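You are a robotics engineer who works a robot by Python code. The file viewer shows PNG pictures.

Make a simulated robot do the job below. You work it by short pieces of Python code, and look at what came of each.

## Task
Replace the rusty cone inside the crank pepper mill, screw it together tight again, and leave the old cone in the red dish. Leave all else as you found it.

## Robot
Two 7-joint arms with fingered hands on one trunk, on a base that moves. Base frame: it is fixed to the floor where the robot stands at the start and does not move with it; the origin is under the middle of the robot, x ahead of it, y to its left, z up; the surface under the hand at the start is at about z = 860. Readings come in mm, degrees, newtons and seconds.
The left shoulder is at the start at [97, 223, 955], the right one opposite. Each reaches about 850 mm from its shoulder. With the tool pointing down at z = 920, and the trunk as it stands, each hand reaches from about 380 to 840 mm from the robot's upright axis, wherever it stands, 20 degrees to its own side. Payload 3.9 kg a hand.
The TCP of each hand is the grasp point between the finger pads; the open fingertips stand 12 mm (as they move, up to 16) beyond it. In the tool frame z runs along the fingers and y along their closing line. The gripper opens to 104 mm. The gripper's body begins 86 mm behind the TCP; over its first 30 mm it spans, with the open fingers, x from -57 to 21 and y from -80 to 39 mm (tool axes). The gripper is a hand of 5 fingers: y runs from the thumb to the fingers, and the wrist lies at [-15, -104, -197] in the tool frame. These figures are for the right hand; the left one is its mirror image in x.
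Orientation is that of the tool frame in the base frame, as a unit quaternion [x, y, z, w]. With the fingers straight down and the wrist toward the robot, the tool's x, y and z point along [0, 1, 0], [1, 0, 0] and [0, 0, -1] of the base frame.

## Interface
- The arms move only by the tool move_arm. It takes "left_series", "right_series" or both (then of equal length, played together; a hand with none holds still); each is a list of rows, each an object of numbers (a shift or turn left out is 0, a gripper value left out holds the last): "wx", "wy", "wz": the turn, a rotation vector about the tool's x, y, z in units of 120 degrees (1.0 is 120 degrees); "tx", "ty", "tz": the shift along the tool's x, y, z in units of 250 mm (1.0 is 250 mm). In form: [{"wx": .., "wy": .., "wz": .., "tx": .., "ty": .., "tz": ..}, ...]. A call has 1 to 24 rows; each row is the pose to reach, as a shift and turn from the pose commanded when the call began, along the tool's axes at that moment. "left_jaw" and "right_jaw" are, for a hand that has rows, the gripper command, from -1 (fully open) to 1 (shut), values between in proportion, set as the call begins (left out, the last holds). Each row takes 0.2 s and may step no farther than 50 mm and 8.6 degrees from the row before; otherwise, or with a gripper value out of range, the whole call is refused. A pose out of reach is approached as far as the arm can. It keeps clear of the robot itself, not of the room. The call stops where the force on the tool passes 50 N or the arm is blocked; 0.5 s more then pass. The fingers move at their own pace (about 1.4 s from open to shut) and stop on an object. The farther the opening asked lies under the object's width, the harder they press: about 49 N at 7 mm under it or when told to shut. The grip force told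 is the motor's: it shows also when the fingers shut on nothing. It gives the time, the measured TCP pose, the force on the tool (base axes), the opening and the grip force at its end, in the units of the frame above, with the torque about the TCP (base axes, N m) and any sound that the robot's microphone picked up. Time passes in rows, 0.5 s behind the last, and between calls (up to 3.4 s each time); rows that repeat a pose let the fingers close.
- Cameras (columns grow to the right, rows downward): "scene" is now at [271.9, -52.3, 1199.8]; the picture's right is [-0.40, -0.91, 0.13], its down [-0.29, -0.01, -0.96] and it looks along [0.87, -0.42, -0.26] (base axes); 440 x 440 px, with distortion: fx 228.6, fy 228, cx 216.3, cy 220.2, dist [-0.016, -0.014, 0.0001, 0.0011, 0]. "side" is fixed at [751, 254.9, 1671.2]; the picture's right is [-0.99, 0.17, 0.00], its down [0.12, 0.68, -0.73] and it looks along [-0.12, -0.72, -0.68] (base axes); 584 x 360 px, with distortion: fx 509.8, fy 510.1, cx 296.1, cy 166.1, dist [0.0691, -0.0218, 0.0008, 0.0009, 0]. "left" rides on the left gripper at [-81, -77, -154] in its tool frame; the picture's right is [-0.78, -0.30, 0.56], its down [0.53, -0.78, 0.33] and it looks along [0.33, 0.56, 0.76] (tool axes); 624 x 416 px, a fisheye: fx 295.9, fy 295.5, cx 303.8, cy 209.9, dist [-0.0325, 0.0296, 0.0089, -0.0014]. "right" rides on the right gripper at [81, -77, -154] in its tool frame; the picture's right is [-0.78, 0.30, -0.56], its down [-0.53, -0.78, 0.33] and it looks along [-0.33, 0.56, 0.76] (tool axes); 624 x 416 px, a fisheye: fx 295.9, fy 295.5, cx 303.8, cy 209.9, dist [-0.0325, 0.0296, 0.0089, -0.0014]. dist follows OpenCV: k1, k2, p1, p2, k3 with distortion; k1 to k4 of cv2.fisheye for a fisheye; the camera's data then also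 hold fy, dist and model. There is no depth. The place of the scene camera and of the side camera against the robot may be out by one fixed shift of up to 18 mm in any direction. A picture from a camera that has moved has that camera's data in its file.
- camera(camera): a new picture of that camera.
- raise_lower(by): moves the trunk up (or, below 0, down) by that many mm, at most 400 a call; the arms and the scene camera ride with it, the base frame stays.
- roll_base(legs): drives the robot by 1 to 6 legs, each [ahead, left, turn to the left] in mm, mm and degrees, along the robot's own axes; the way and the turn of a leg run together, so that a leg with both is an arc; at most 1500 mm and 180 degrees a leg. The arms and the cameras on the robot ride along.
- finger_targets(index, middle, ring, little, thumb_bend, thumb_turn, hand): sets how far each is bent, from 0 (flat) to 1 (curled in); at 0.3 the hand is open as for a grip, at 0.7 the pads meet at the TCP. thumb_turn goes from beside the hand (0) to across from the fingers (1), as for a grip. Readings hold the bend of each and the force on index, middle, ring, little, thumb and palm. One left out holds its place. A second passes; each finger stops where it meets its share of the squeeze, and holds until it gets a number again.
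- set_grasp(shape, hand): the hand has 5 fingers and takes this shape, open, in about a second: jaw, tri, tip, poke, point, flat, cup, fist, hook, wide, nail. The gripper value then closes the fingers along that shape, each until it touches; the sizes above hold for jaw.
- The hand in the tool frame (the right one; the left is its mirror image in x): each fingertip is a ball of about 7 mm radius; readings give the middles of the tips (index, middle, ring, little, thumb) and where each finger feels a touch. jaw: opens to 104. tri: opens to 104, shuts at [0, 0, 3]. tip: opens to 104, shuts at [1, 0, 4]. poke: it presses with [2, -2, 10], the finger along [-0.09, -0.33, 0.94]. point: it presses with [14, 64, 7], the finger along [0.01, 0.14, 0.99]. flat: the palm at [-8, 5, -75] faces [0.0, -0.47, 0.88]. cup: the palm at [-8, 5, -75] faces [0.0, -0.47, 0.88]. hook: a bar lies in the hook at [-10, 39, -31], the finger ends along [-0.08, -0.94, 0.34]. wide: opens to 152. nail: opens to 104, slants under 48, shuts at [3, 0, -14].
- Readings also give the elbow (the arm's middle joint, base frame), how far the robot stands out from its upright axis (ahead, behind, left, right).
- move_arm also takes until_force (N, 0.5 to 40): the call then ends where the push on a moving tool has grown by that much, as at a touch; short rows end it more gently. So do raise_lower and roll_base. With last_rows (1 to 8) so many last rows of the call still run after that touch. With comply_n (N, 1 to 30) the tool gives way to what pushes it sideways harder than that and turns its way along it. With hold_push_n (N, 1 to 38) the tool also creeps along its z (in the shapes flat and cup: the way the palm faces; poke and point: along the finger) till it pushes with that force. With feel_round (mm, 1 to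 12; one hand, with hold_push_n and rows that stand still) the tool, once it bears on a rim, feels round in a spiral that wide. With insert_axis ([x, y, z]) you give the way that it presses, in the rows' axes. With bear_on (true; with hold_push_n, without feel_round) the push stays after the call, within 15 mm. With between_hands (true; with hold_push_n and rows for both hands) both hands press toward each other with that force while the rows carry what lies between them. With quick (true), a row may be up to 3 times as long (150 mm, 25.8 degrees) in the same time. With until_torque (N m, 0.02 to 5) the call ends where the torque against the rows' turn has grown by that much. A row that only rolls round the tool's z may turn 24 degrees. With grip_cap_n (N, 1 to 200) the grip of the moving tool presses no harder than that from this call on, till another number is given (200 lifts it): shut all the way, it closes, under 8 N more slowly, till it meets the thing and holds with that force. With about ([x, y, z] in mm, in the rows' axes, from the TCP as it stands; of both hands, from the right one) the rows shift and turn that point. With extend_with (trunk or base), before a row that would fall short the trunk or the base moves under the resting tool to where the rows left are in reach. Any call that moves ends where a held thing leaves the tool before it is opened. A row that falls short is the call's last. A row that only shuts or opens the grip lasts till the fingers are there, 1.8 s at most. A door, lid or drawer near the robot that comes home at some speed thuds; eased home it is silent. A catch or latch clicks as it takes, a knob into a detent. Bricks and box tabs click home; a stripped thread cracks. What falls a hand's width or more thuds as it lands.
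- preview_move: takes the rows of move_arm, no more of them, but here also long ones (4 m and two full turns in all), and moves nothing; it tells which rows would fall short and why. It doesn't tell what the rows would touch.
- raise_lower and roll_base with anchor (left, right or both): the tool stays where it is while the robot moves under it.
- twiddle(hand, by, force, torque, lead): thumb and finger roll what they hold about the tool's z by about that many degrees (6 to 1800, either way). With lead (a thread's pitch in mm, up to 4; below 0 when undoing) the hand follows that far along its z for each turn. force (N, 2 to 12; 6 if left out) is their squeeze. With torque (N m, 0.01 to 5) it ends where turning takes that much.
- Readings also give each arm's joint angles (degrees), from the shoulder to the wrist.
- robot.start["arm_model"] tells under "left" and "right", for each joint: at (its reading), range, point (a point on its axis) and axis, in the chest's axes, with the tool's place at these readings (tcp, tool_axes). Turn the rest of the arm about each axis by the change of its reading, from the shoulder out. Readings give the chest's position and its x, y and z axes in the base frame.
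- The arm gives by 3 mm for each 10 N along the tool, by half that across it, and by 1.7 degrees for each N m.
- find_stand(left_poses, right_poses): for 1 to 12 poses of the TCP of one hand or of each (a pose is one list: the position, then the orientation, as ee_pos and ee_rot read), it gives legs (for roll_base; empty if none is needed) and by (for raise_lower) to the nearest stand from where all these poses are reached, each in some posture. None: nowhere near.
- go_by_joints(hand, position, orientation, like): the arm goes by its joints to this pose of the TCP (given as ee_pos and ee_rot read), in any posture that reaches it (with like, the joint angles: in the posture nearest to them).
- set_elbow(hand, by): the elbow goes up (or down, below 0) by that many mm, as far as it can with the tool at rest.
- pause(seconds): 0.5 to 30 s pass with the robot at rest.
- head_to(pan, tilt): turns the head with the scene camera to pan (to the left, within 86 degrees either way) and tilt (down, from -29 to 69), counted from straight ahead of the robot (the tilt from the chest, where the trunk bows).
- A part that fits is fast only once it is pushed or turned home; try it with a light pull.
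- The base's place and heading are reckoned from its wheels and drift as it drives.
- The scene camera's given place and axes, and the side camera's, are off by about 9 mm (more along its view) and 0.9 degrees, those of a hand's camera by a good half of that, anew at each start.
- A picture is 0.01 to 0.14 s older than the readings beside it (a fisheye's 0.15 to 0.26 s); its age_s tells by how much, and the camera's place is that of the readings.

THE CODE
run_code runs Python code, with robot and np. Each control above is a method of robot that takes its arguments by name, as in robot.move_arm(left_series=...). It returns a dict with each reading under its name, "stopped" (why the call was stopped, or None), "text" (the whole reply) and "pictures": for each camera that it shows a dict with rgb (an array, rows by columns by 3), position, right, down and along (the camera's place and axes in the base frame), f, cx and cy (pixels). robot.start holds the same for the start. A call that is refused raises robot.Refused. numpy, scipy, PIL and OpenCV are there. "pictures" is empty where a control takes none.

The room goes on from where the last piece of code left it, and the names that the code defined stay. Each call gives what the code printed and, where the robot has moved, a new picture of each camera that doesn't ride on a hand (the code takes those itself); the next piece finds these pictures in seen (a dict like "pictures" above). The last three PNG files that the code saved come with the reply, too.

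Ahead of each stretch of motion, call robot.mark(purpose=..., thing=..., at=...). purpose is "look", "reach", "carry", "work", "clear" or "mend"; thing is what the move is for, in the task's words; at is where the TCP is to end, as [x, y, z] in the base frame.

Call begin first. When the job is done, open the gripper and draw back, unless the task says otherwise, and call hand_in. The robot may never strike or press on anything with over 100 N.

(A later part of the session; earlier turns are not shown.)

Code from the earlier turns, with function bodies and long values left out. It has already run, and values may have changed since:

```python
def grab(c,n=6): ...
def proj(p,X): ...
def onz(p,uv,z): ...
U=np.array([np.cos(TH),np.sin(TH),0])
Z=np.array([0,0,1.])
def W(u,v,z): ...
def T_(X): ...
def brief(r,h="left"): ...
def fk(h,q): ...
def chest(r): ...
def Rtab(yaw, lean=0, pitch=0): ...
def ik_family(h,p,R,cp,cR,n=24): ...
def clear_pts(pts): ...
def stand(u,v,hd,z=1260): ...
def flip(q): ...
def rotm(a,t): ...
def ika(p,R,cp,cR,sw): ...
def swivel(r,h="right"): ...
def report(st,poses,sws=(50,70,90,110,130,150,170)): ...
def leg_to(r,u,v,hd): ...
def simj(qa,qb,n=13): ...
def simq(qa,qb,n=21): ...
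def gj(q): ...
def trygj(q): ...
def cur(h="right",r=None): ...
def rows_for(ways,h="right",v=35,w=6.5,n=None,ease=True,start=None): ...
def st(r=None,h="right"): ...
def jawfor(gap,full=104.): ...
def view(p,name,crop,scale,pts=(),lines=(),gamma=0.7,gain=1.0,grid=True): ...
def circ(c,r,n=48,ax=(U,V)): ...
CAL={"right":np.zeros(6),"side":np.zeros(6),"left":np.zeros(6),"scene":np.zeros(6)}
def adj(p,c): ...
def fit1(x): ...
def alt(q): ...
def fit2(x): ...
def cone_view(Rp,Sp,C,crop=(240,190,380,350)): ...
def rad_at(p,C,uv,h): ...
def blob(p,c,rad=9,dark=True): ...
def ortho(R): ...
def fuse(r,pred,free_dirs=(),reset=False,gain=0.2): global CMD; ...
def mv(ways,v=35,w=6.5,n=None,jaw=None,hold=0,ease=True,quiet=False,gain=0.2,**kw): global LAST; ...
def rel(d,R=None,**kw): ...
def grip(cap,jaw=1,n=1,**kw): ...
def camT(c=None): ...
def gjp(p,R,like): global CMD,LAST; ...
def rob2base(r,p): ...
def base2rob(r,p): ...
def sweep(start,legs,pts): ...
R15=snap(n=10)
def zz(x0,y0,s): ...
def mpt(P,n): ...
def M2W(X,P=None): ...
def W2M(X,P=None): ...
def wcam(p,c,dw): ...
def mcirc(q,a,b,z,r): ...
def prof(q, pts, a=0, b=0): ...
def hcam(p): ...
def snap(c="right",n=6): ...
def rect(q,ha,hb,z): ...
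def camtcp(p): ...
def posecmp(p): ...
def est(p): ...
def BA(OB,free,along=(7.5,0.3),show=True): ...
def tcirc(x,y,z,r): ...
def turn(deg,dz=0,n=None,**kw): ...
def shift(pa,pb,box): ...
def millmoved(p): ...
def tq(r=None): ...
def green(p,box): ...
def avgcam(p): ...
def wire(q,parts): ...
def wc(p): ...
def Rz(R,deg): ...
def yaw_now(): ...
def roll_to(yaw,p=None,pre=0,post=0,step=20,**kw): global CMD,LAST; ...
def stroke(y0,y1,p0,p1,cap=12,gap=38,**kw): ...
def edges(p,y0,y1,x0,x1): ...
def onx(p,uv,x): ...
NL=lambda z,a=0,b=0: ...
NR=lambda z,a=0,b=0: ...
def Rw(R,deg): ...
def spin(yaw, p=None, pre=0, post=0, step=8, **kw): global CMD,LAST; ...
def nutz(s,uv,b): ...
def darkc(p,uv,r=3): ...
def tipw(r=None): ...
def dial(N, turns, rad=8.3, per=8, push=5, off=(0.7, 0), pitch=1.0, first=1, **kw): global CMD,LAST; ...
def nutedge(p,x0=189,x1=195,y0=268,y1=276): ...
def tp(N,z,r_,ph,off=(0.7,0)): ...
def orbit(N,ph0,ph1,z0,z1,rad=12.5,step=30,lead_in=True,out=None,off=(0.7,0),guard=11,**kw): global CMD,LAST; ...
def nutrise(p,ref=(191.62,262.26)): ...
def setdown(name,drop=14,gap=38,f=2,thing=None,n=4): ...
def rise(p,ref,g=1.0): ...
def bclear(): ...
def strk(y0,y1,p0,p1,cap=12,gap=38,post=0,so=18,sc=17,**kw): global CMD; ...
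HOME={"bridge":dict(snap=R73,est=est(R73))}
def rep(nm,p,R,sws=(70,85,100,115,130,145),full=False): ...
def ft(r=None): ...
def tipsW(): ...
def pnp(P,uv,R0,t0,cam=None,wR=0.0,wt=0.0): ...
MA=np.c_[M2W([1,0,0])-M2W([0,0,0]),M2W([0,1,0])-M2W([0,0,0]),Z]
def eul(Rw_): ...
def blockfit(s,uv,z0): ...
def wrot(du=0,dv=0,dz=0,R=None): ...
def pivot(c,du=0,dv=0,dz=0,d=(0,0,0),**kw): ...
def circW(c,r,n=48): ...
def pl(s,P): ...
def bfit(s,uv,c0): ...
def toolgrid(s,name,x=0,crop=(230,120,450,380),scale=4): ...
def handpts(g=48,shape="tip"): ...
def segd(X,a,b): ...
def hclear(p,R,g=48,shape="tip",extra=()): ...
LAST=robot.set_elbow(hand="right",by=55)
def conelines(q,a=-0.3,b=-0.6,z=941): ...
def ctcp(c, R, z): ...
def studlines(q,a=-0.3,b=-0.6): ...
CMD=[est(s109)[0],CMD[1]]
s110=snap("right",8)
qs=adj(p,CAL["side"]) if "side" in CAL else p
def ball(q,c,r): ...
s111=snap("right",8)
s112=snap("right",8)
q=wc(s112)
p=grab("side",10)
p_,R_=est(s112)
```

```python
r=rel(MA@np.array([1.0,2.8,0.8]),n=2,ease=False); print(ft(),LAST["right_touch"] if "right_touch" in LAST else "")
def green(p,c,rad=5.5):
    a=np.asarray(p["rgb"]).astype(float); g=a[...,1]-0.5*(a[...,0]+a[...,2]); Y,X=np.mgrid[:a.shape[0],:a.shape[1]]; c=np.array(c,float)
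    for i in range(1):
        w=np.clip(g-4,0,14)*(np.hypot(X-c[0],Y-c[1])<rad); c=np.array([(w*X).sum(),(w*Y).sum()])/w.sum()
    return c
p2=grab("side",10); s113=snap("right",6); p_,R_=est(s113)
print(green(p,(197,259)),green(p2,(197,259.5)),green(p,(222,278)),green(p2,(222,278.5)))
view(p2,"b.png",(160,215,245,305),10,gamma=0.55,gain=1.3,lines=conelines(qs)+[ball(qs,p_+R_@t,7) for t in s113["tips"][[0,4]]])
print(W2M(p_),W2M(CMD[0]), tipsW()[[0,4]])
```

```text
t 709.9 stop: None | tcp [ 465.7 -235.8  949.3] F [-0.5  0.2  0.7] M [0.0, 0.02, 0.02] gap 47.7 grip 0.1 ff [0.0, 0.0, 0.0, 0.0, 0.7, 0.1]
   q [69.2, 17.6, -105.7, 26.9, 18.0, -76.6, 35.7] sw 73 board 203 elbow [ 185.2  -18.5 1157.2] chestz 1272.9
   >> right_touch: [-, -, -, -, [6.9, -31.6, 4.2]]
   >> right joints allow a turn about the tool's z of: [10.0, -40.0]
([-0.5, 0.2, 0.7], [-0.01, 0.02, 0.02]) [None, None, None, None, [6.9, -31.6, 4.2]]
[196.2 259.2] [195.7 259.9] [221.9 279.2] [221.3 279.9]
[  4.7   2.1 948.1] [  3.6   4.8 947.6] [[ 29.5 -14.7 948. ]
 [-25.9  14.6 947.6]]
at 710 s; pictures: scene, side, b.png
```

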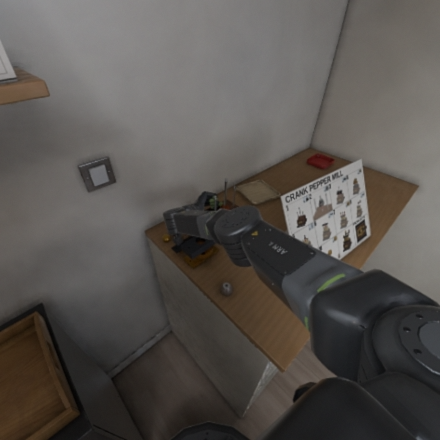

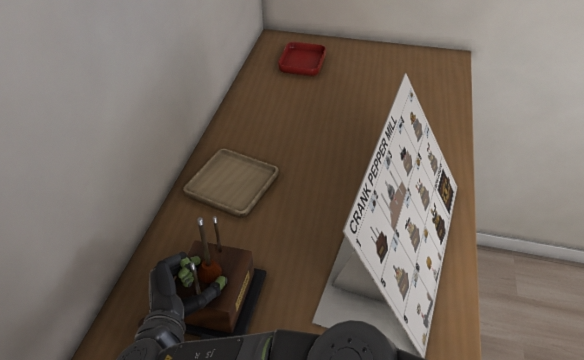

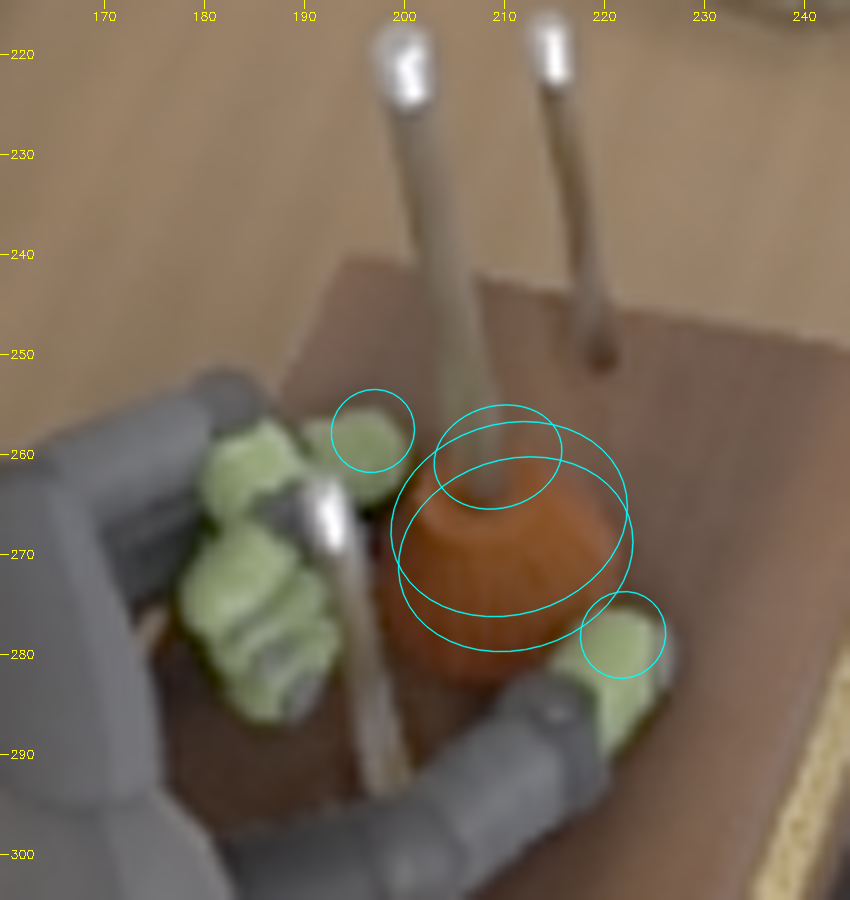

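```python
robot.mark(purpose="reach",thing="rusty cone",at=CMD[0].tolist())
r=grip(14,n=7); print(ft(),LAST["right_touch"])
s114=snap("right",6); HOME["cone"]=s114
if LAST["right_grasp_force"]>10:
    robot.mark(purpose="carry",thing="rusty cone",at=(CMD[0]+Z*152).tolist())
    r=rel([0,0,28],n=6,ease=False,until_force=4); print(ft(),LAST["right_fingertips"][0],LAST["right_fingertips"][4])
s115=snap("right",6); view(s115,"b.png",(220,160,380,350),5,gamma=0.5)
```

```text
t 712.3 stop: None | tcp [ 465.3 -235.9  949.4] F [-0.8  0.2  1.2] M [0.0, 0.02, -0.02] gap 33.1 grip 6.2 ff [6.2, 0.0, 0.0, 0.1, 7.2, 0.1]
   q [69.2, 17.6, -105.7, 26.8, 18.0, -76.6, 35.7] sw 73 board 203 elbow [ 185.2  -18.5 1157.2] chestz 1272.9
   >> right_touch: [[1.0, 17.0, 2.6], -, -, -, [0.2, -20.7, 2.9]]
   >> right joints allow a turn about the tool's z of: [10.0, -40.0]
   tips [0.4, 22.3, 4.3] [0.2, -26.9, 2.5]
([-0.8, 0.2, 1.2], [-0.01, 0.02, -0.02]) [[1.0, 17.0, 2.6], None, None, None, [0.2, -20.7, 2.9]]
at 712 s; pictures: scene, side, b.png
```

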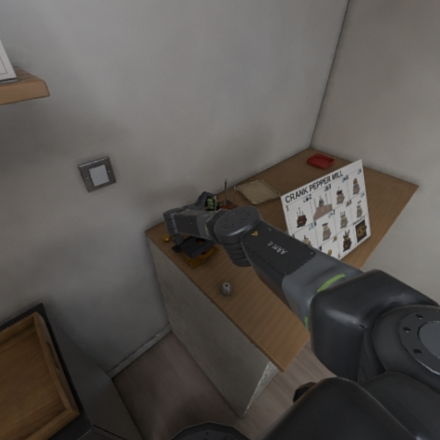

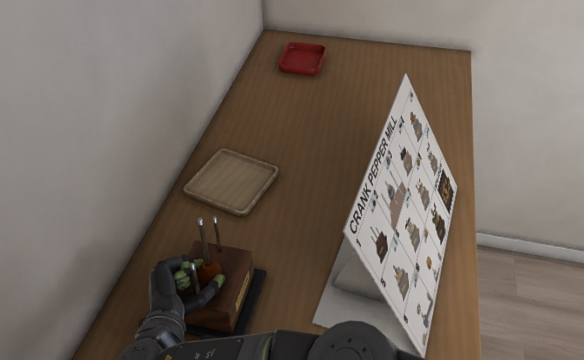

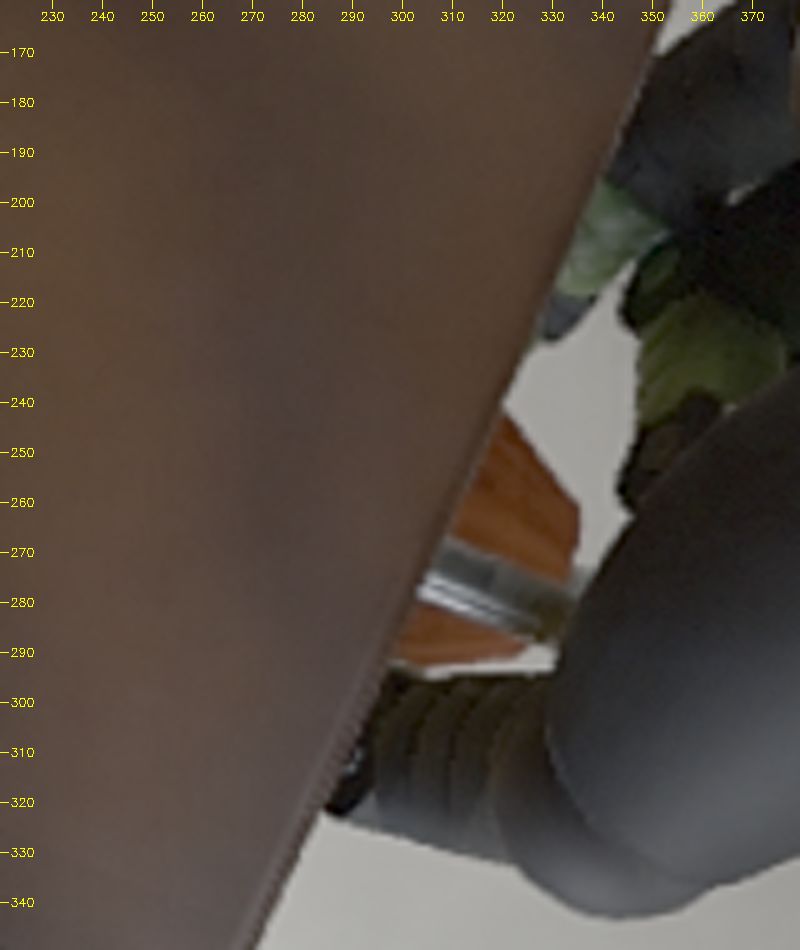

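```python
r=mv([(CMD[0],None)],n=3,ease=False,gain=0,grip_cap_n=18); print(ft(),LAST["right_fingertips"][0],LAST["right_fingertips"][4],LAST["right_bend"])
```

```text
t 713.0 stop: None | tcp [ 465.6 -235.7  949.2] F [-0.3  0.3  0.2] M [0.02, 0.04, -0.01] gap 31.5 grip 8.3 ff [7.8, 0.1, 0.0, 0.1, 8.6, 0.0]
   q [69.2, 17.6, -105.7, 26.8, 18.0, -76.6, 35.7] sw 73 board 202 elbow [ 185.2  -18.5 1157.2] chestz 1272.9
   >> right_touch: [[-0.2, 16.5, 3.1], -, -, -, [-0.2, -21.4, 4.0]]
   >> right joints allow a turn about the tool's z of: [10.0, -40.0]
([-0.3, 0.3, 0.2], [0.0, 0.04, -0.01]) [-0.8, 21.5, 3.5] [0.2, -26.9, 2.5] [0.58, 1.0, 1.0, 1.0, 0.56, 1.0]
at 713 s; pictures: scene, side
```

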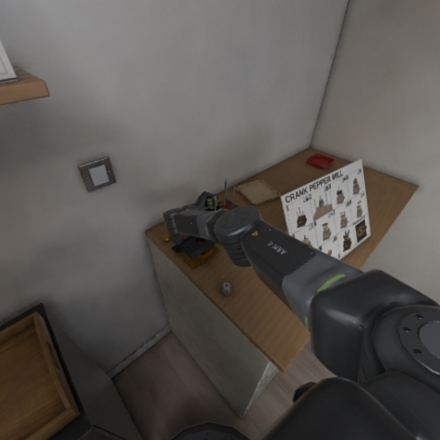

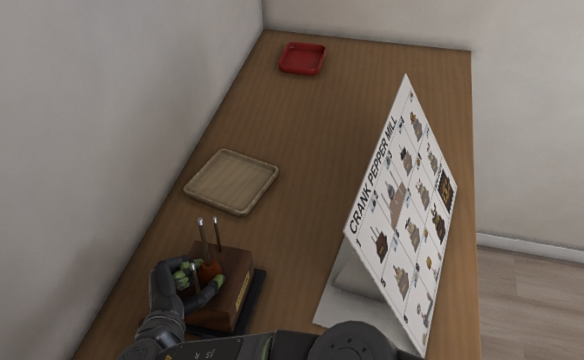

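```python
robot.mark(purpose="carry",thing="rusty cone",at=(CMD[0]+Z*152).tolist())
r=mv([(CMD[0],None)],n=2,ease=False,gain=0,grip_cap_n=27,quiet=True)
r=rel([0,0,30],n=6,ease=False,until_force=4); print(ft(),LAST["right_fingertips"][0],LAST["right_fingertips"][4])
s115=snap("right",6); view(s115,"b.png",(220,160,380,350),5,gamma=0.5)
```

```text
t 715.3 stop: None | tcp [ 466.  -235.8  977.6] F [-1.6 -0.9 -2.3] M [0.01, -0.02, -0.02] gap 30.4 grip 27.0 ff [23.4, 0.1, 0.0, 0.0, 24.7, 0.0]
   q [72.8, 22.4, -105.0, 37.1, 17.6, -81.8, 34.6] sw 74 board 182 elbow [ 180.7  -45.7 1177.9] chestz 1272.9
   >> right_touch: [[2.2, 17.5, 3.6], -, -, -, [1.3, -20.9, 4.5]]
   >> right joints allow a turn about the tool's z of: [20.0, -50.0]
([-1.6, -0.9, -2.3], [0.02, -0.01, -0.02]) [1.5, 21.1, 3.6] [1.8, -24.8, 2.4]
at 715 s; pictures: scene, side, b.png
```

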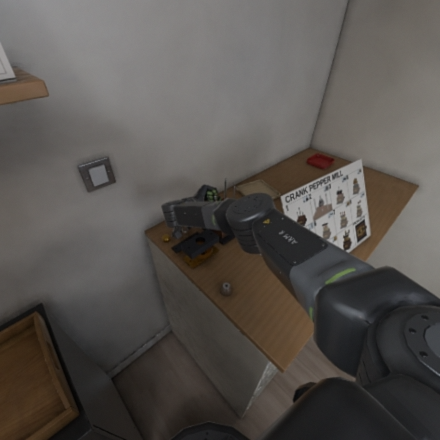

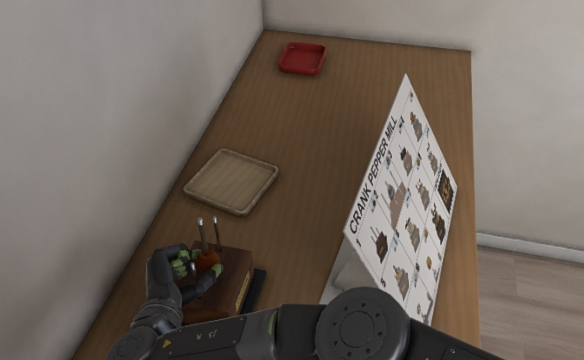

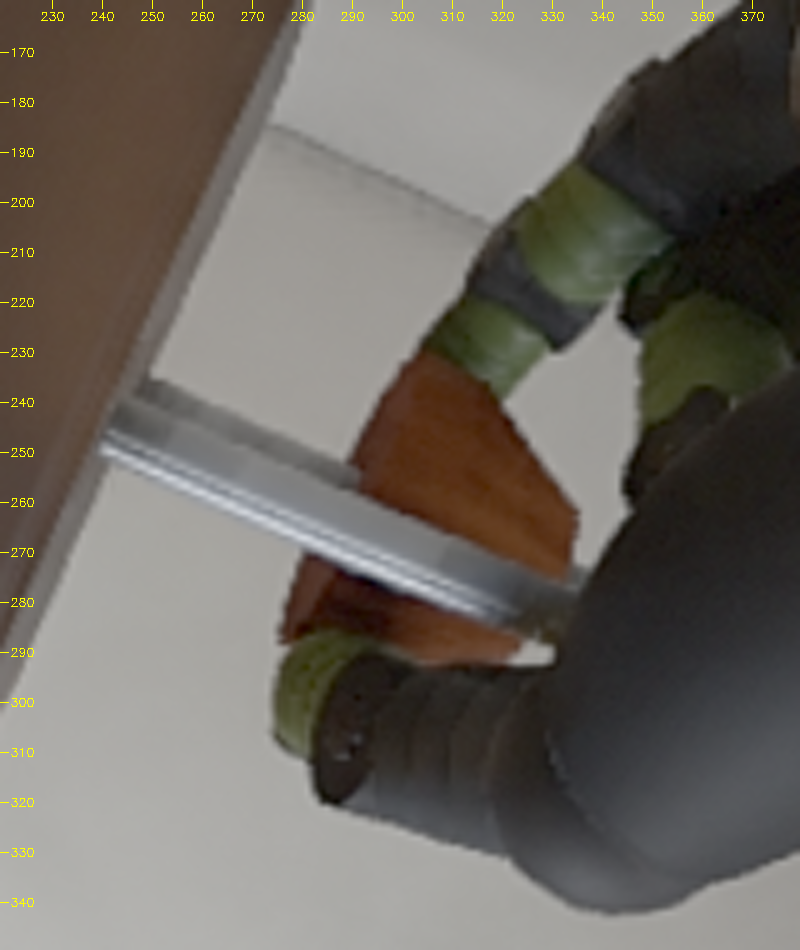

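```python
r=rel(MA@np.array([-1.0,-0.6,100]),n=20,ease=False,until_force=5); print(ft(),LAST["right_fingertips"][0],LAST["right_fingertips"][4])
s116=snap("right",6); view(s116,"b.png",(200,160,380,350),5,gamma=0.5); print(W2M(est(s116)[0]),W2M(CMD[0]))
```

```text
t 719.7 stop: None | tcp [ 466.4 -235.7 1077.6] F [-0.1 -0.7 -2.1] M [0.01, 0.01, -0.01] gap 28.7 grip 27.1 ff [25.5, 0.0, 0.0, 0.0, 26.4, 0.0]
   q [83.7, 30.6, -104.3, 53.7, 19.5, -90.7, 27.9] sw 76 board 170 elbow [ 167.4  -86.8 1236.2] chestz 1271.4
   >> right_touch: [[0.6, 18.0, 3.7], -, -, -, [0.3, -21.1, 2.8]]
   >> right joints allow a turn about the tool's z of: [40.0, -60.0]
([-0.1, -0.7, -2.1], [0.01, 0.01, -0.01]) [1.5, 21.1, 4.4] [1.8, -24.8, 2.4]
[   4.1    2.  1076.6] [   2.6    4.2 1077.6]
at 720 s; pictures: scene, side, b.png
```

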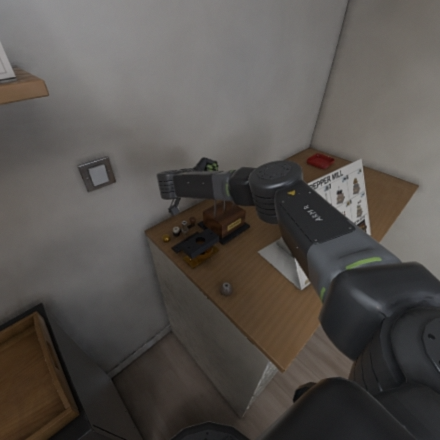

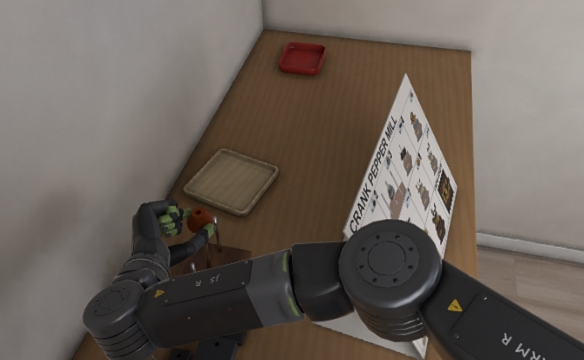

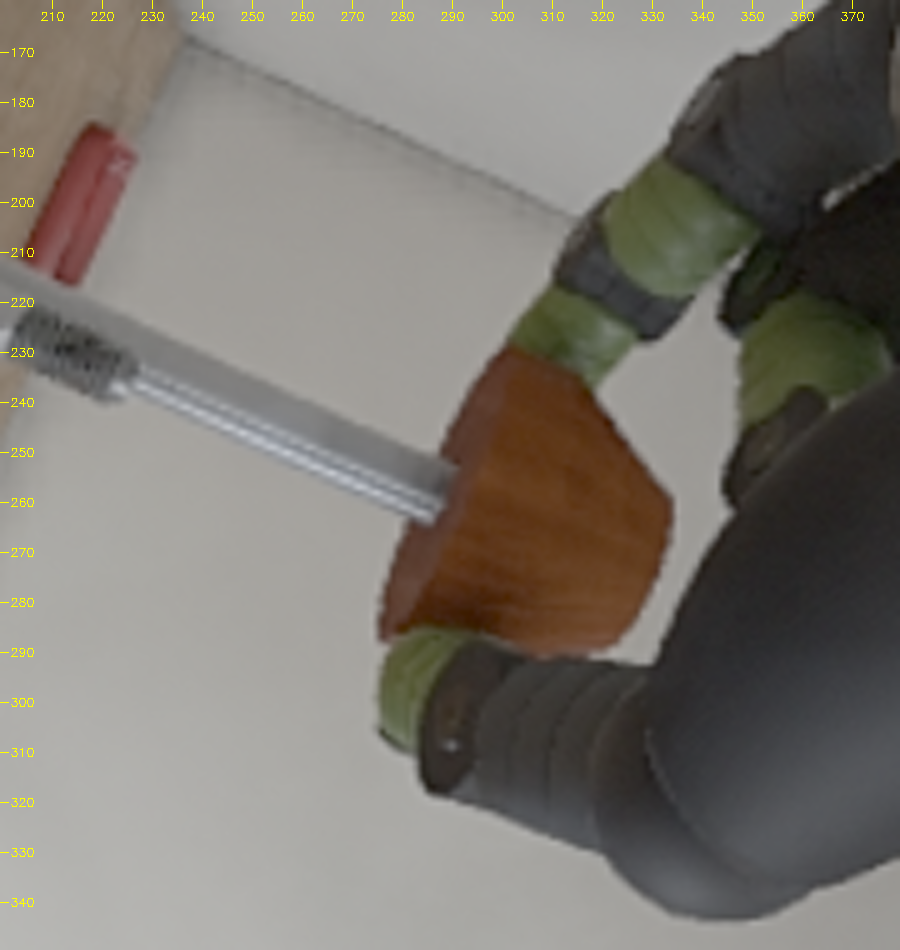

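```python
HOME["cone_top"]=s116
cp,cR=chest(LAST)
OLD=W(320,-42,859.5); NEW=W(246,-44,859.5)
EX2=[("newcone",W(246,-44,860),W(246,-44,868),20),("newtop",W(246,-44,868),W(246,-44,877),13),("bowl",W(406.5,-77,880),W(406.5,-77,900),39),("blkfront",W(391,-29,919),W(391,-125,919),17),("flangecorner",W(382,-20,862),W(382,-134,862),4)]
for yaw in (0,8,15):
    R_=Rtab(yaw,-72); p_=ctcp(OLD,R_,867.5); rep("old y%d"%yaw,p_,R_); print(hclear(p_,R_,48,"tip",EX2),T_(p_+R_@np.array([81,-77,-154.])))
RO=Rtab(8,-72)
ways=[(CMD[0]+Z*26,None),(W(440,-205,1112),Rtab(-20,-74)),(W(350,-90,1050),Rtab(0,-72)),(ctcp(OLD,RO,960),RO),(ctcp(OLD,RO,890),RO)]
print(robot.preview_move(right_series=rows_for(ways+[(ctcp(OLD,RO,867),RO)],start=tuple(CMD),n=22))["text"])
for p_,R_ in ways[1:]: print(hclear(p_,R_,40,"tip",EX2))
```

```text
old y0         458  | 168/  6(j6) | 158/  6(j6) | 163/  9(j6) | 180/ 14(j6) | 208/ 20(j6) | 244/ 29(j6) 
{'board': 238, 'studL': 187, 'studR': 267, 'shaft': 225, 'zmin': 820, 'newcone': 11, 'newtop': 18, 'bowl': 19, 'blkfront': 22, 'flangecorner': 14} [243.8 132.7 839.5]
old y8         439  | 157/ 10(j6) | 153/ 11(j6) | 164/ 15(j6) | 185/ 21(j6) | 214/ 29(j6) | 249/ 38(j6) 
{'board': 235, 'studL': 191, 'studR': 271, 'shaft': 228, 'zmin': 820, 'newcone': 6, 'newtop': 12, 'bowl': 22, 'blkfront': 28, 'flangecorner': 17} [220.2 120.4 839.5]
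old y15        426  | 152/ 14(j6) | 155/ 17(j6) | 170/ 22(j6) | 192/ 29(j6) | 220/ 37(j6) | 253/ 41(j4) 
{'board': 232, 'studL': 194, 'studR': 274, 'shaft': 232, 'zmin': 820, 'newcone': 2, 'newtop': 8, 'bowl': 25, 'blkfront': 33, 'flangecorner': 20} [201.2 107.  839.5]
every row is in reach
right fingertips at the last pose, as now bent (base frame): [[781.0, -44.0, 866.0], [774.0, 17.0, 894.0], [772.0, 19.0, 913.0], [772.0, 20.0, 926.0], [737.0, -31.0, 867.0]]
{'board': 168, 'studL': 75, 'studR': 95, 'shaft': 26, 'zmin': 1057, 'newcone': 237, 'newtop': 237, 'bowl': 128, 'blkfront': 125, 'flangecorner': 195}
{'board': 163, 'studL': 119, 'studR': 201, 'shaft': 156, 'zmin': 1001, 'newcone': 159, 'newtop': 160, 'bowl': 106, 'blkfront': 106, 'flangecorner': 175}
{'board': 209, 'studL': 179, 'studR': 262, 'shaft': 218, 'zmin': 912, 'newcone': 76, 'newtop': 75, 'bowl': 46, 'blkfront': 35, 'flangecorner': 93}
{'board': 230, 'studL': 186, 'studR': 267, 'shaft': 224, 'zmin': 842, 'newcone': 18, 'newtop': 20, 'bowl': 24, 'blkfront': 23, 'flangecorner': 32}
at 720 s; pictures: scene, side
```

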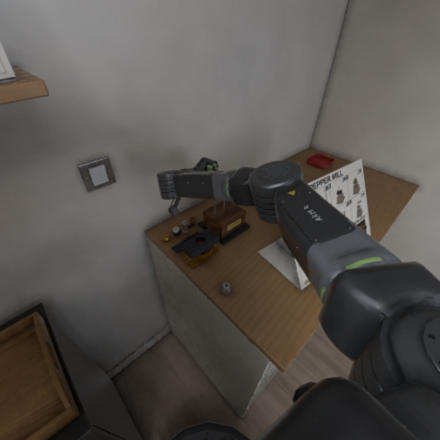

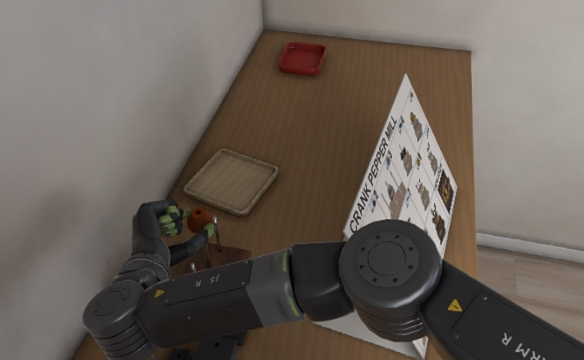

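```python
OLD=W(326,-42,859.5)
r=rel([0,0,24],n=3,ease=False); s117=snap("right",8); HOME["cone_free"]=s117
robot.mark(purpose="carry",thing="rusty cone",at=ctcp(OLD,RO,867.5).tolist())
ways=[(W(440,-205,1110),Rtab(-20,-74)),(W(352,-90,1050),Rtab(0,-72)),(ctcp(OLD,RO,960),RO),(ctcp(OLD,RO,888),RO)]
r=mv(ways,v=30,w=5,gain=0.3); print(ft(),LAST["right_fingertips"][0],LAST["right_fingertips"][4])
s118=snap("right",6); q=wc(s118)
view(s117,"a.png",(220,190,360,320),6,gamma=0.5)
view(s118,"b.png",(180,160,400,416),4,gamma=0.5,lines=[pl(q,circW(W(246,-44,z),r_)) for z,r_ in ((859.5,19.3),(868.5,19.3),(885.5,10.3))])
```

```text
t 720.7 stop: None | tcp [ 464.2 -235.5 1100.8] F [-0.7  0.6 -2.5] M [-0.03, -0.02, 0.02] gap 28.7 grip 27.0 ff [26.3, 0.1, 0.1, 0.0, 26.3, 0.0]
   q [86.0, 32.0, -103.5, 56.4, 19.6, -92.3, 25.9] sw 77 board 173 elbow [ 165.1  -94.4 1247.6] chestz 1271.4
   >> right_touch: [[0.9, 17.4, 4.0], -, -, -, [0.5, -19.7, 3.0]]
   >> right joints allow a turn about the tool's z of: [50.0, -60.0]
t 723.8 stop: None | tcp [327.3 -41.6 890.4] F [-0.6 -0.1 -2.5] M [-0.01, 0.0, 0.02] gap 28.7 grip 27.0 ff [26.2, 0.1, 0.1, 0.1, 26.2, 0.0]
   q [65.6, 35.2, -119.2, 101.9, -4.5, -105.5, 53.6] sw 75 board 154 elbow [ 125.8 -104.6 1147.3] chestz 1270.3
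   >> right_touch: [[1.0, 18.4, 4.0], -, -, -, [0.4, -20.0, 2.3]]
   >> right joints allow a turn about the tool's z of: [140.0, -190.0]
([-0.6, -0.1, -2.5], [-0.01, -0.0, 0.02]) [1.5, 21.1, 4.4] [1.8, -24.8, 2.4]
at 724 s; pictures: scene, side, a.png, b.png
```

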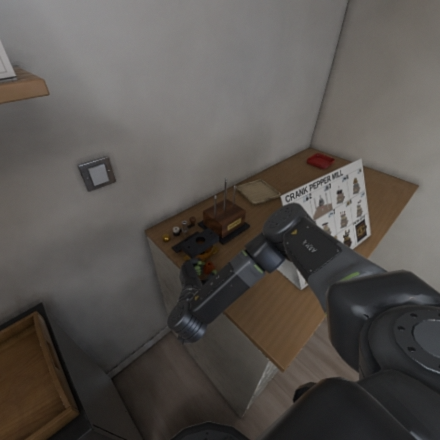

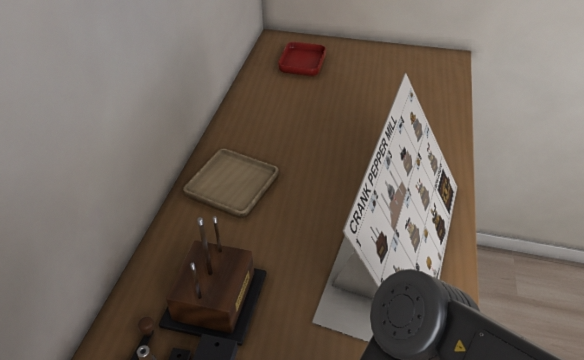

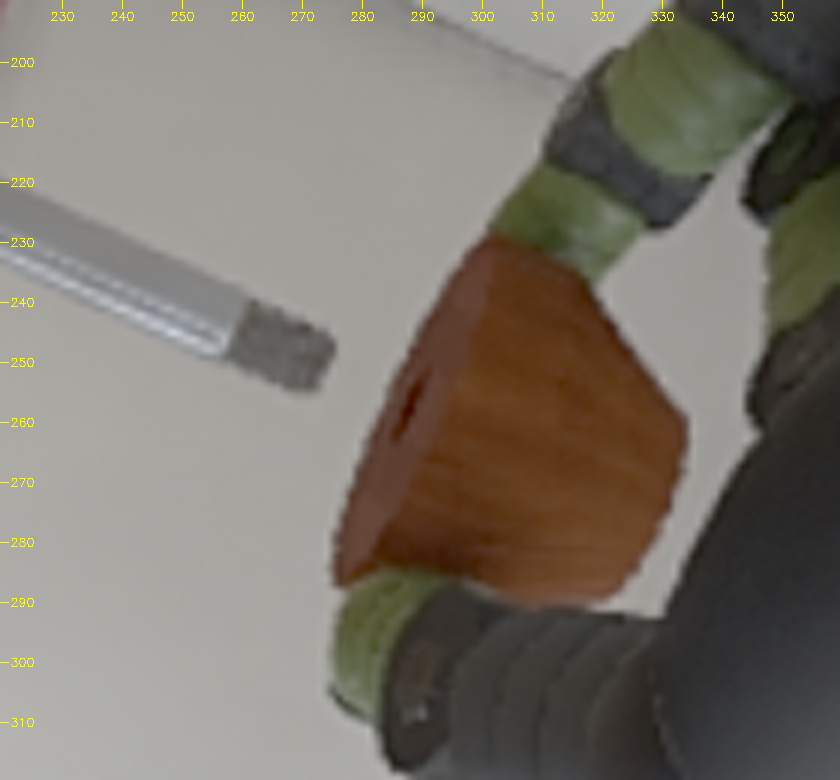

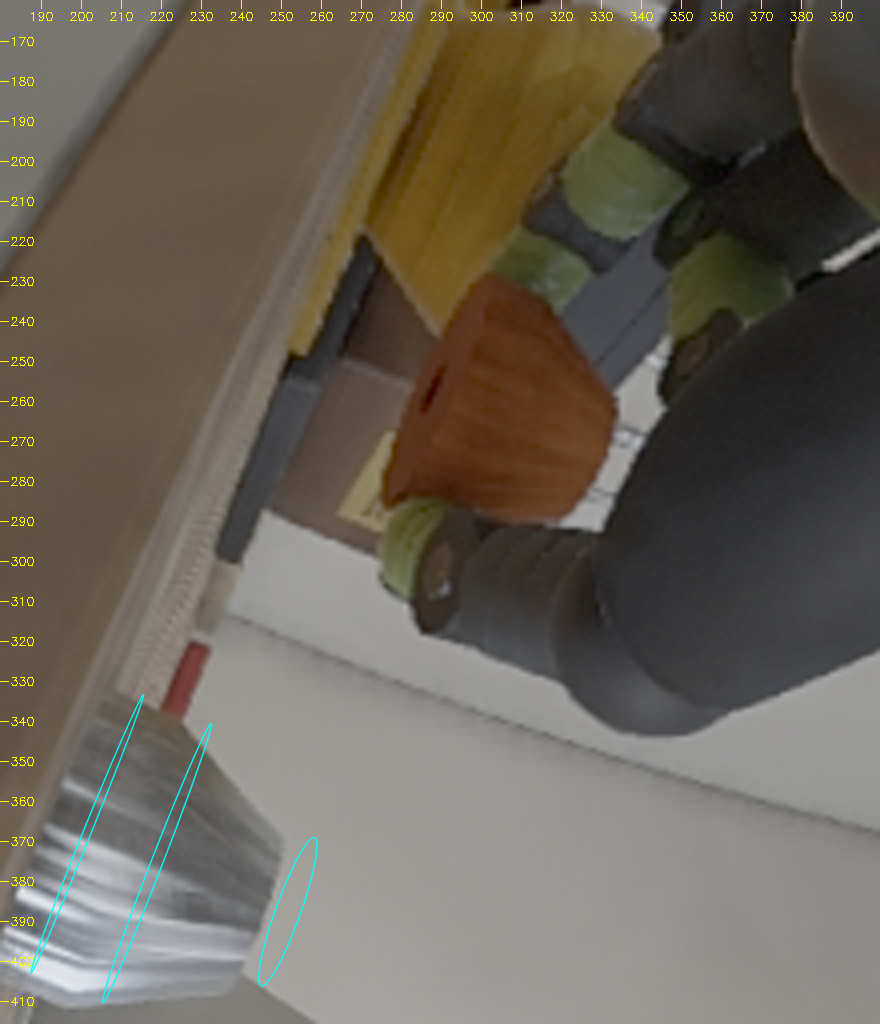

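```python
h,fr=setdown("old cone",drop=30,gap=50,f=2.5,thing="rusty cone",n=8); print(ft())
q=wc(fr if fr is not None else h)
view(fr if fr is not None else h,"b.png",(180,160,400,416),4,gamma=0.5,lines=[pl(q,circW(W(246,-44,z),r_)) for z,r_ in ((859.5,19.3),(868.5,19.3),(885.5,10.3))])
print(T_(est(h)[0]),T_(CMD[0]))
```

```text
t 725.8 stop: stopped in row 8 (right hand): the force on the tool changed by as much as was asked; the commanded pose now lies on the row's line, as far along as the tool got | tcp [328.2 -40.8 869.7] F [ 0.4  0.2 -0.3] M [-0.01, -0.01, -0.02] gap 28.7 grip 26.8 ff [25.9, 0.1, 0.0, 0.0, 25.9, 0.0]
   q [62.9, 33.7, -119.0, 97.8, -5.6, -103.9, 54.9] sw 75 board 155 elbow [ 125.9  -96.6 1134.8] chestz 1270.3
   >> right_touch: [[1.0, 18.6, 4.0], -, -, -, [0.5, -20.0, 2.6]]
   >> right joints allow a turn about the tool's z of: [140.0, -190.0]
   >> stopped in row 8 (right hand): the force on the tool changed by as much as was asked; the commanded pose now lies on the row's line, as far along as the tool got
t 727.3 stop: None | tcp [328.  -41.6 870.3] F [ 0.  -0.3 -0.1] M [0.01, 0.01, 0.04] gap 50.1 grip 0.1 ff [0.0, 0.1, 0.1, 0.1, 0.1, 0.0]
   q [62.9, 33.8, -118.9, 97.8, -5.5, -103.7, 54.9] sw 75 board 155 elbow [ 125.9  -96.6 1134.8] chestz 1270.3
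   >> right joints allow a turn about the tool's z of: [140.0, -190.0]
   tips [-0.5, 32.4, 4.4] [0.1, -33.9, 2.7]
([0.0, -0.3, -0.1], [0.01, 0.01, 0.04])
[327.3 -39.9 869.9] [326.6 -39.6 869.7]
at 727 s; pictures: scene, side, b.png
```

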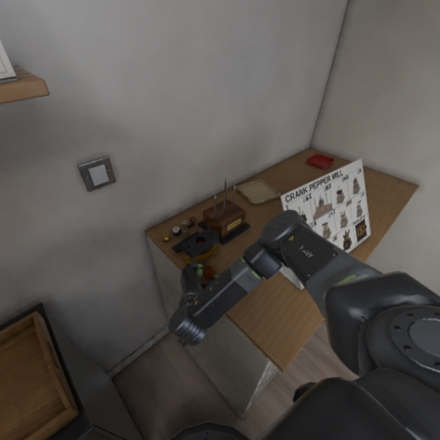

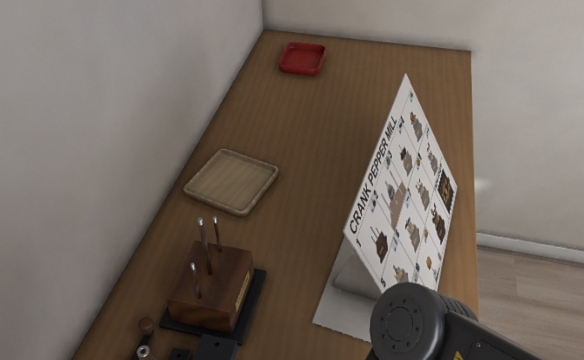

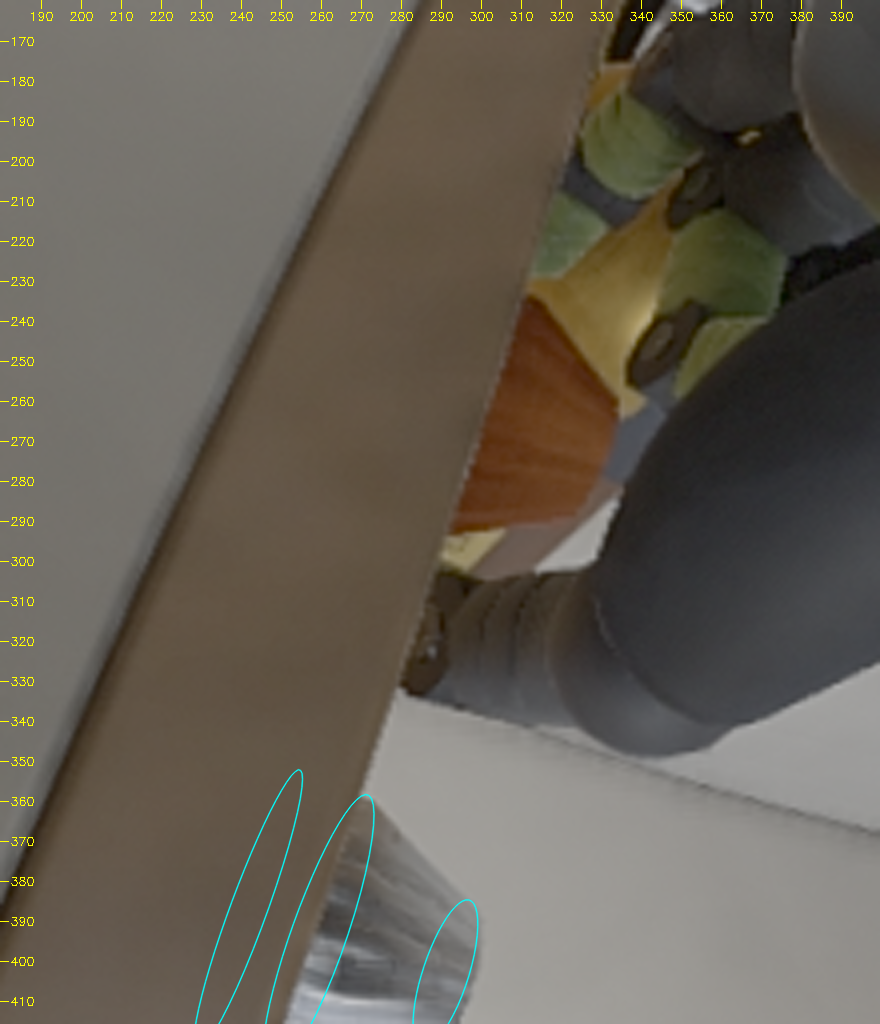

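```python
q15=wc(R15)
view(R15,"a.png",(250,200,370,330),7,gamma=0.55,lines=[pl(q15,circW(W(246,-44,z),r_)) for z,r_ in ((859.5,19.3),(868.5,19.3),(885.5,10.3),(885.5,4.2))])
print(T_(est(R15)[0]),T_(R15["tcp"]))
cp,cR=chest(LAST)
EX3=[("old",W(326,-43,860),W(326,-43,868),20),("oldtop",W(326,-43,868),W(326,-43,877),13)]
for yaw in (12,20,28):
    R_=Rtab(yaw,-73); p_=ctcp(NEW,R_,867); rep("new y%d"%yaw,p_,R_); print(hclear(p_,R_,50,"tip",EX3),T_(p_+R_@np.array([81,-77,-154.])))
RW=Rtab(26,-73)
ways=[(CMD[0]+Z*38,None),(ctcp(NEW,RW,912)+U*25,Rtab(21,-73)),(ctcp(NEW,RW,895),RW),(ctcp(NEW,RW,866),RW)]
print(robot.preview_move(right_series=rows_for(ways,start=tuple(CMD),n=12))["text"])
```

```text
[248.8 -45.6 872. ] [248.5 -45.9 871.7]
new y12        390  | 152/  1(j6) | 161/  5(j6) | 184/ 11(j6) | 212/ 20(j6) | 243/ 29(j6) | 275/ 33(j4) 
{'board': 188, 'studL': 239, 'studR': 307, 'shaft': 270, 'zmin': 816, 'old': 21, 'oldtop': 28} [135.3 110.5 836. ]
new y20        379  | 157/  8(j6) | 178/ 14(j6) | 202/ 22(j6) | 228/ 30(j4) | 255/ 30(j4) | 279/ 30(j4) 
{'board': 185, 'studL': 243, 'studR': 311, 'shaft': 274, 'zmin': 816, 'old': 22, 'oldtop': 29} [114.8  93.6 836. ]
new y28        371  | 175/ 17(j6) | 197/ 26(j6) | 219/ 28(j4) | 242/ 28(j4) | 261/ 28(j4) | 261/ 28(j4) 
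{'board': 182, 'studL': 246, 'studR': 316, 'shaft': 278, 'zmin': 816, 'old': 25, 'oldtop': 32} [ 96.9  74.  836. ]
every row is in reach
right fingertips at the last pose, as now bent (base frame): [[724.0, -9.0, 865.0], [687.0, 37.0, 888.0], [684.0, 40.0, 907.0], [681.0, 43.0, 919.0], [658.0, -11.0, 865.0]]
at 727 s; pictures: scene, side, a.png
```

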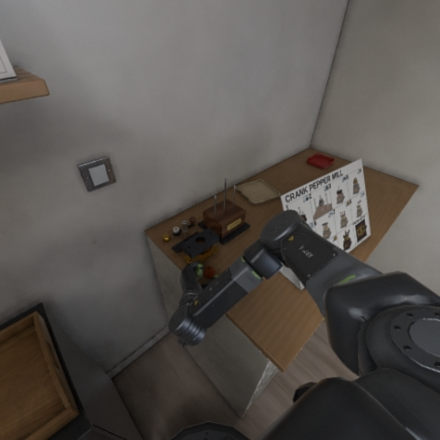

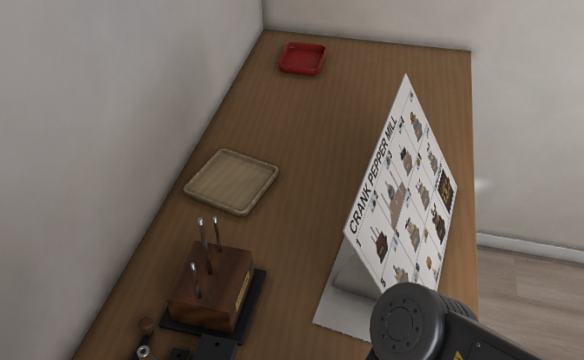

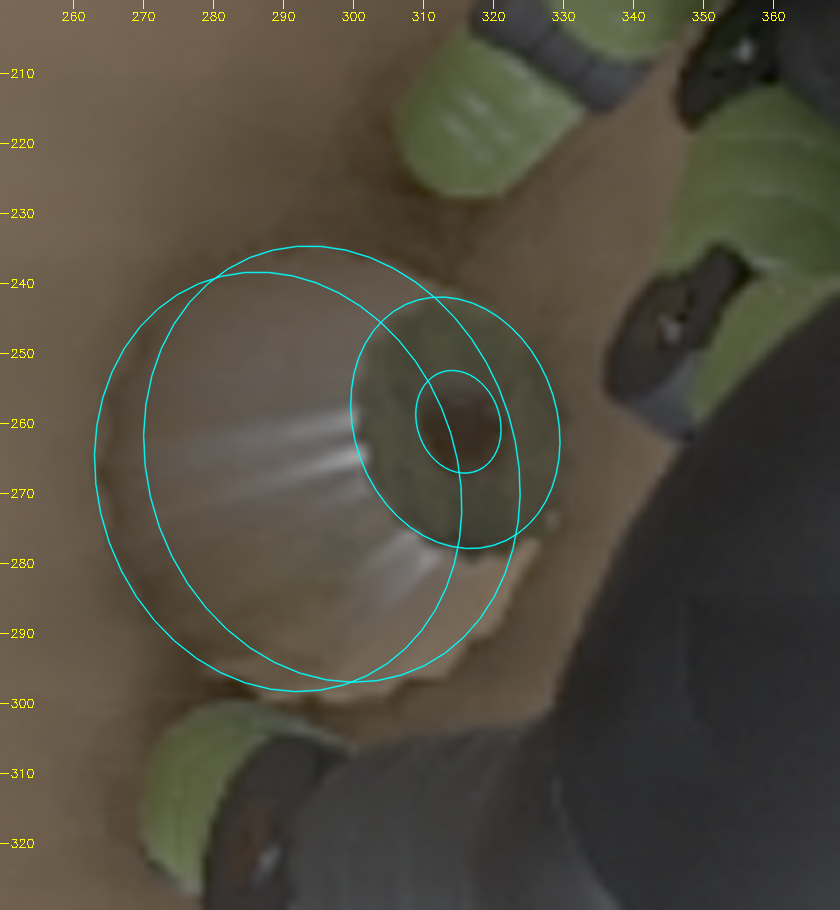

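```python
print(T_(onz(q15,(315.7,260.7),885.5)))
NEW=W(245.4,-44.3,859.5); RW=Rtab(24,-73)
robot.mark(purpose="reach",thing="new cone",at=ctcp(NEW,RW,867).tolist())
r=mv([(CMD[0]+Z*36,None),(ctcp(NEW,RW,910)+U*30,Rtab(19,-73)),(ctcp(NEW,RW,903),RW),(ctcp(NEW,RW,888),RW)],v=22,w=5,gain=0.3,hold=1); print(ft())
s119=snap("right",8); q=wc(s119)
view(s119,"b.png",(220,180,380,340),6,gamma=0.5,lines=[pl(q,circW(NEW+Z*z,r_)) for z,r_ in ((0,19.3),(9,19.3),(26,10.3))])
print(T_(est(s119)[0]),T_(CMD[0]),T_(ctcp(NEW,RW,888)))
```

```text
[245.5 -44.4 885.5]
t 729.4 stop: None | tcp [245.7 -41.9 887.8] F [-0.7  0.2 -0.6] M [0.0, 0.01, 0.01] gap 50.0 grip 0.2 ff [0.1, 0.0, 0.0, 0.1, 0.1, 0.0]
   q [53.1, 50.6, -118.5, 118.5, -32.2, -101.5, 46.5] sw 75 board 178 elbow [  38.6 -165.4 1130.2] chestz 1271.4
   >> right joints allow a turn about the tool's z of: [170.0, -190.0]
([-0.7, 0.2, -0.6], [-0.0, 0.01, 0.01])
[245.4 -41.1 887.9] [245.1 -41.3 888.9] [244.8 -41.  889.4]
at 729 s; pictures: scene, side, b.png
```

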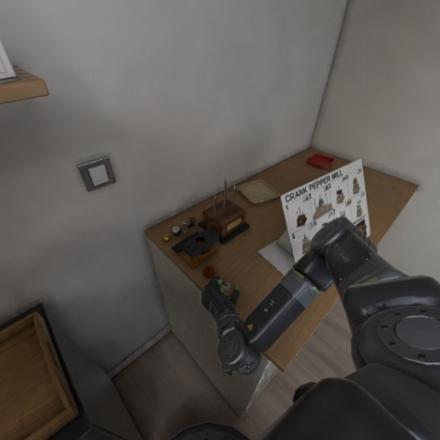

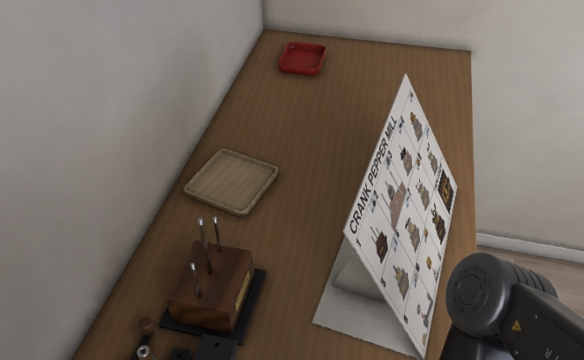

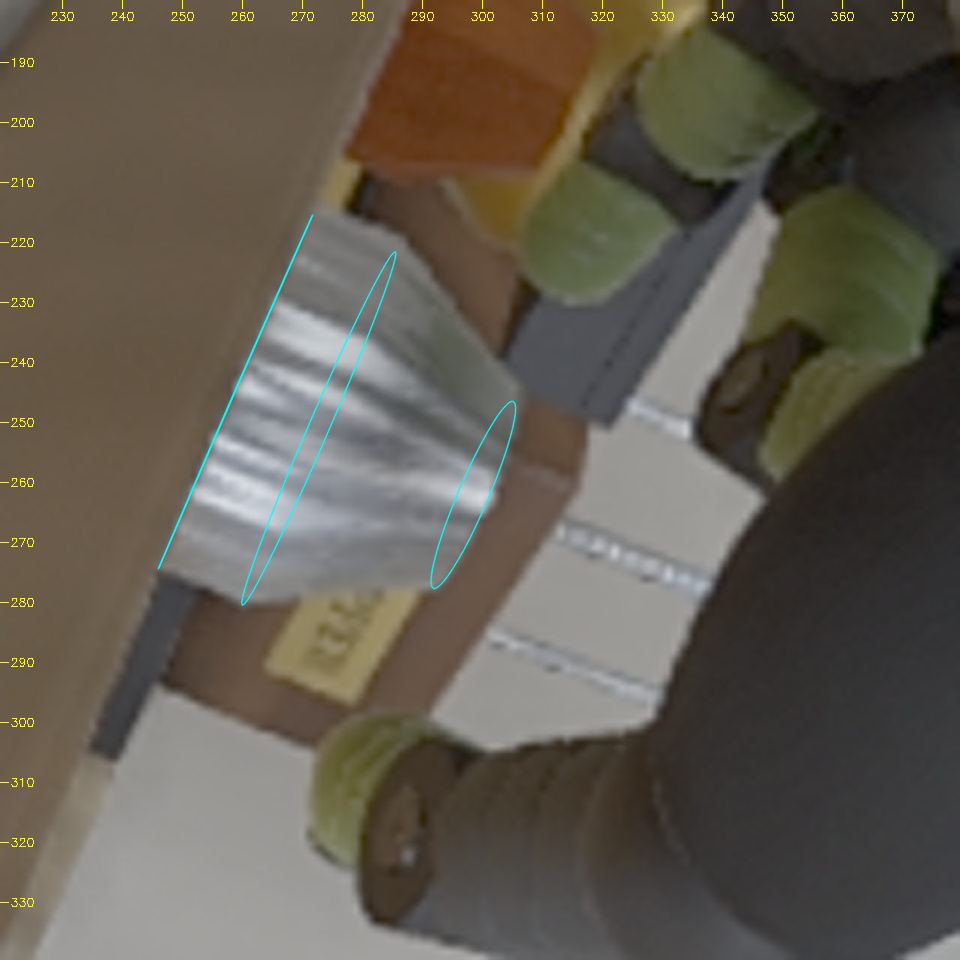

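```python
r=rel([0,0,-25],n=7,ease=False,until_force=1.5); print(ft(),LAST.get("right_touch"))
s120=snap("right",8); q=wc(s120); p_,R_=est(s120)
view(s120,"b.png",(240,190,380,340),6,gamma=0.5,lines=[pl(q,circW(NEW+Z*z,r_)) for z,r_ in ((0,19.3),(9,19.3),(26,10.3))])
ps=grab("scene",12); view(ps,"a.png",(205,268,250,313),20,gamma=0.55,gain=1.3)
print(T_(p_),T_(CMD[0]),[T_(p_+R_@t) for t in s120["tips"][[0,4]]])
```

```text
t 731.6 stop: stopped in row 7 (right hand): the force on the tool changed by as much as was asked; the commanded pose now lies on the row's line, as far along as the tool got | tcp [246.  -42.3 867.9] F [0.4 0.1 1.5] M [0.03, 0.01, -0.02] gap 50.5 grip 0.0 ff [0.7, 0.0, 0.1, 0.0, 0.6, 0.1]
   q [50.8, 49.0, -118.3, 114.4, -33.0, -100.5, 48.7] sw 74 board 175 elbow [  41.6 -161.1 1120.6] chestz 1271.4
   >> right_touch: [[6.2, 31.9, 6.3], -, -, -, [5.9, -32.8, 5.2]]
   >> right joints allow a turn about the tool's z of: [170.0, -190.0]
   >> stopped in row 7 (right hand): the force on the tool changed by as much as was asked; the commanded pose now lies on the row's line, as far along as the tool got
([0.4, 0.1, 1.5], [0.02, 0.02, -0.02]) [[6.2, 31.9, 6.3], None, None, None, [5.9, -32.8, 5.2]]
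[245.5 -42.4 867.5] [245.1 -41.3 867.9] [array([276.9, -33.3, 866.7]), array([216. , -58.9, 868. ])]
at 732 s; pictures: scene, side, b.png, a.png
```

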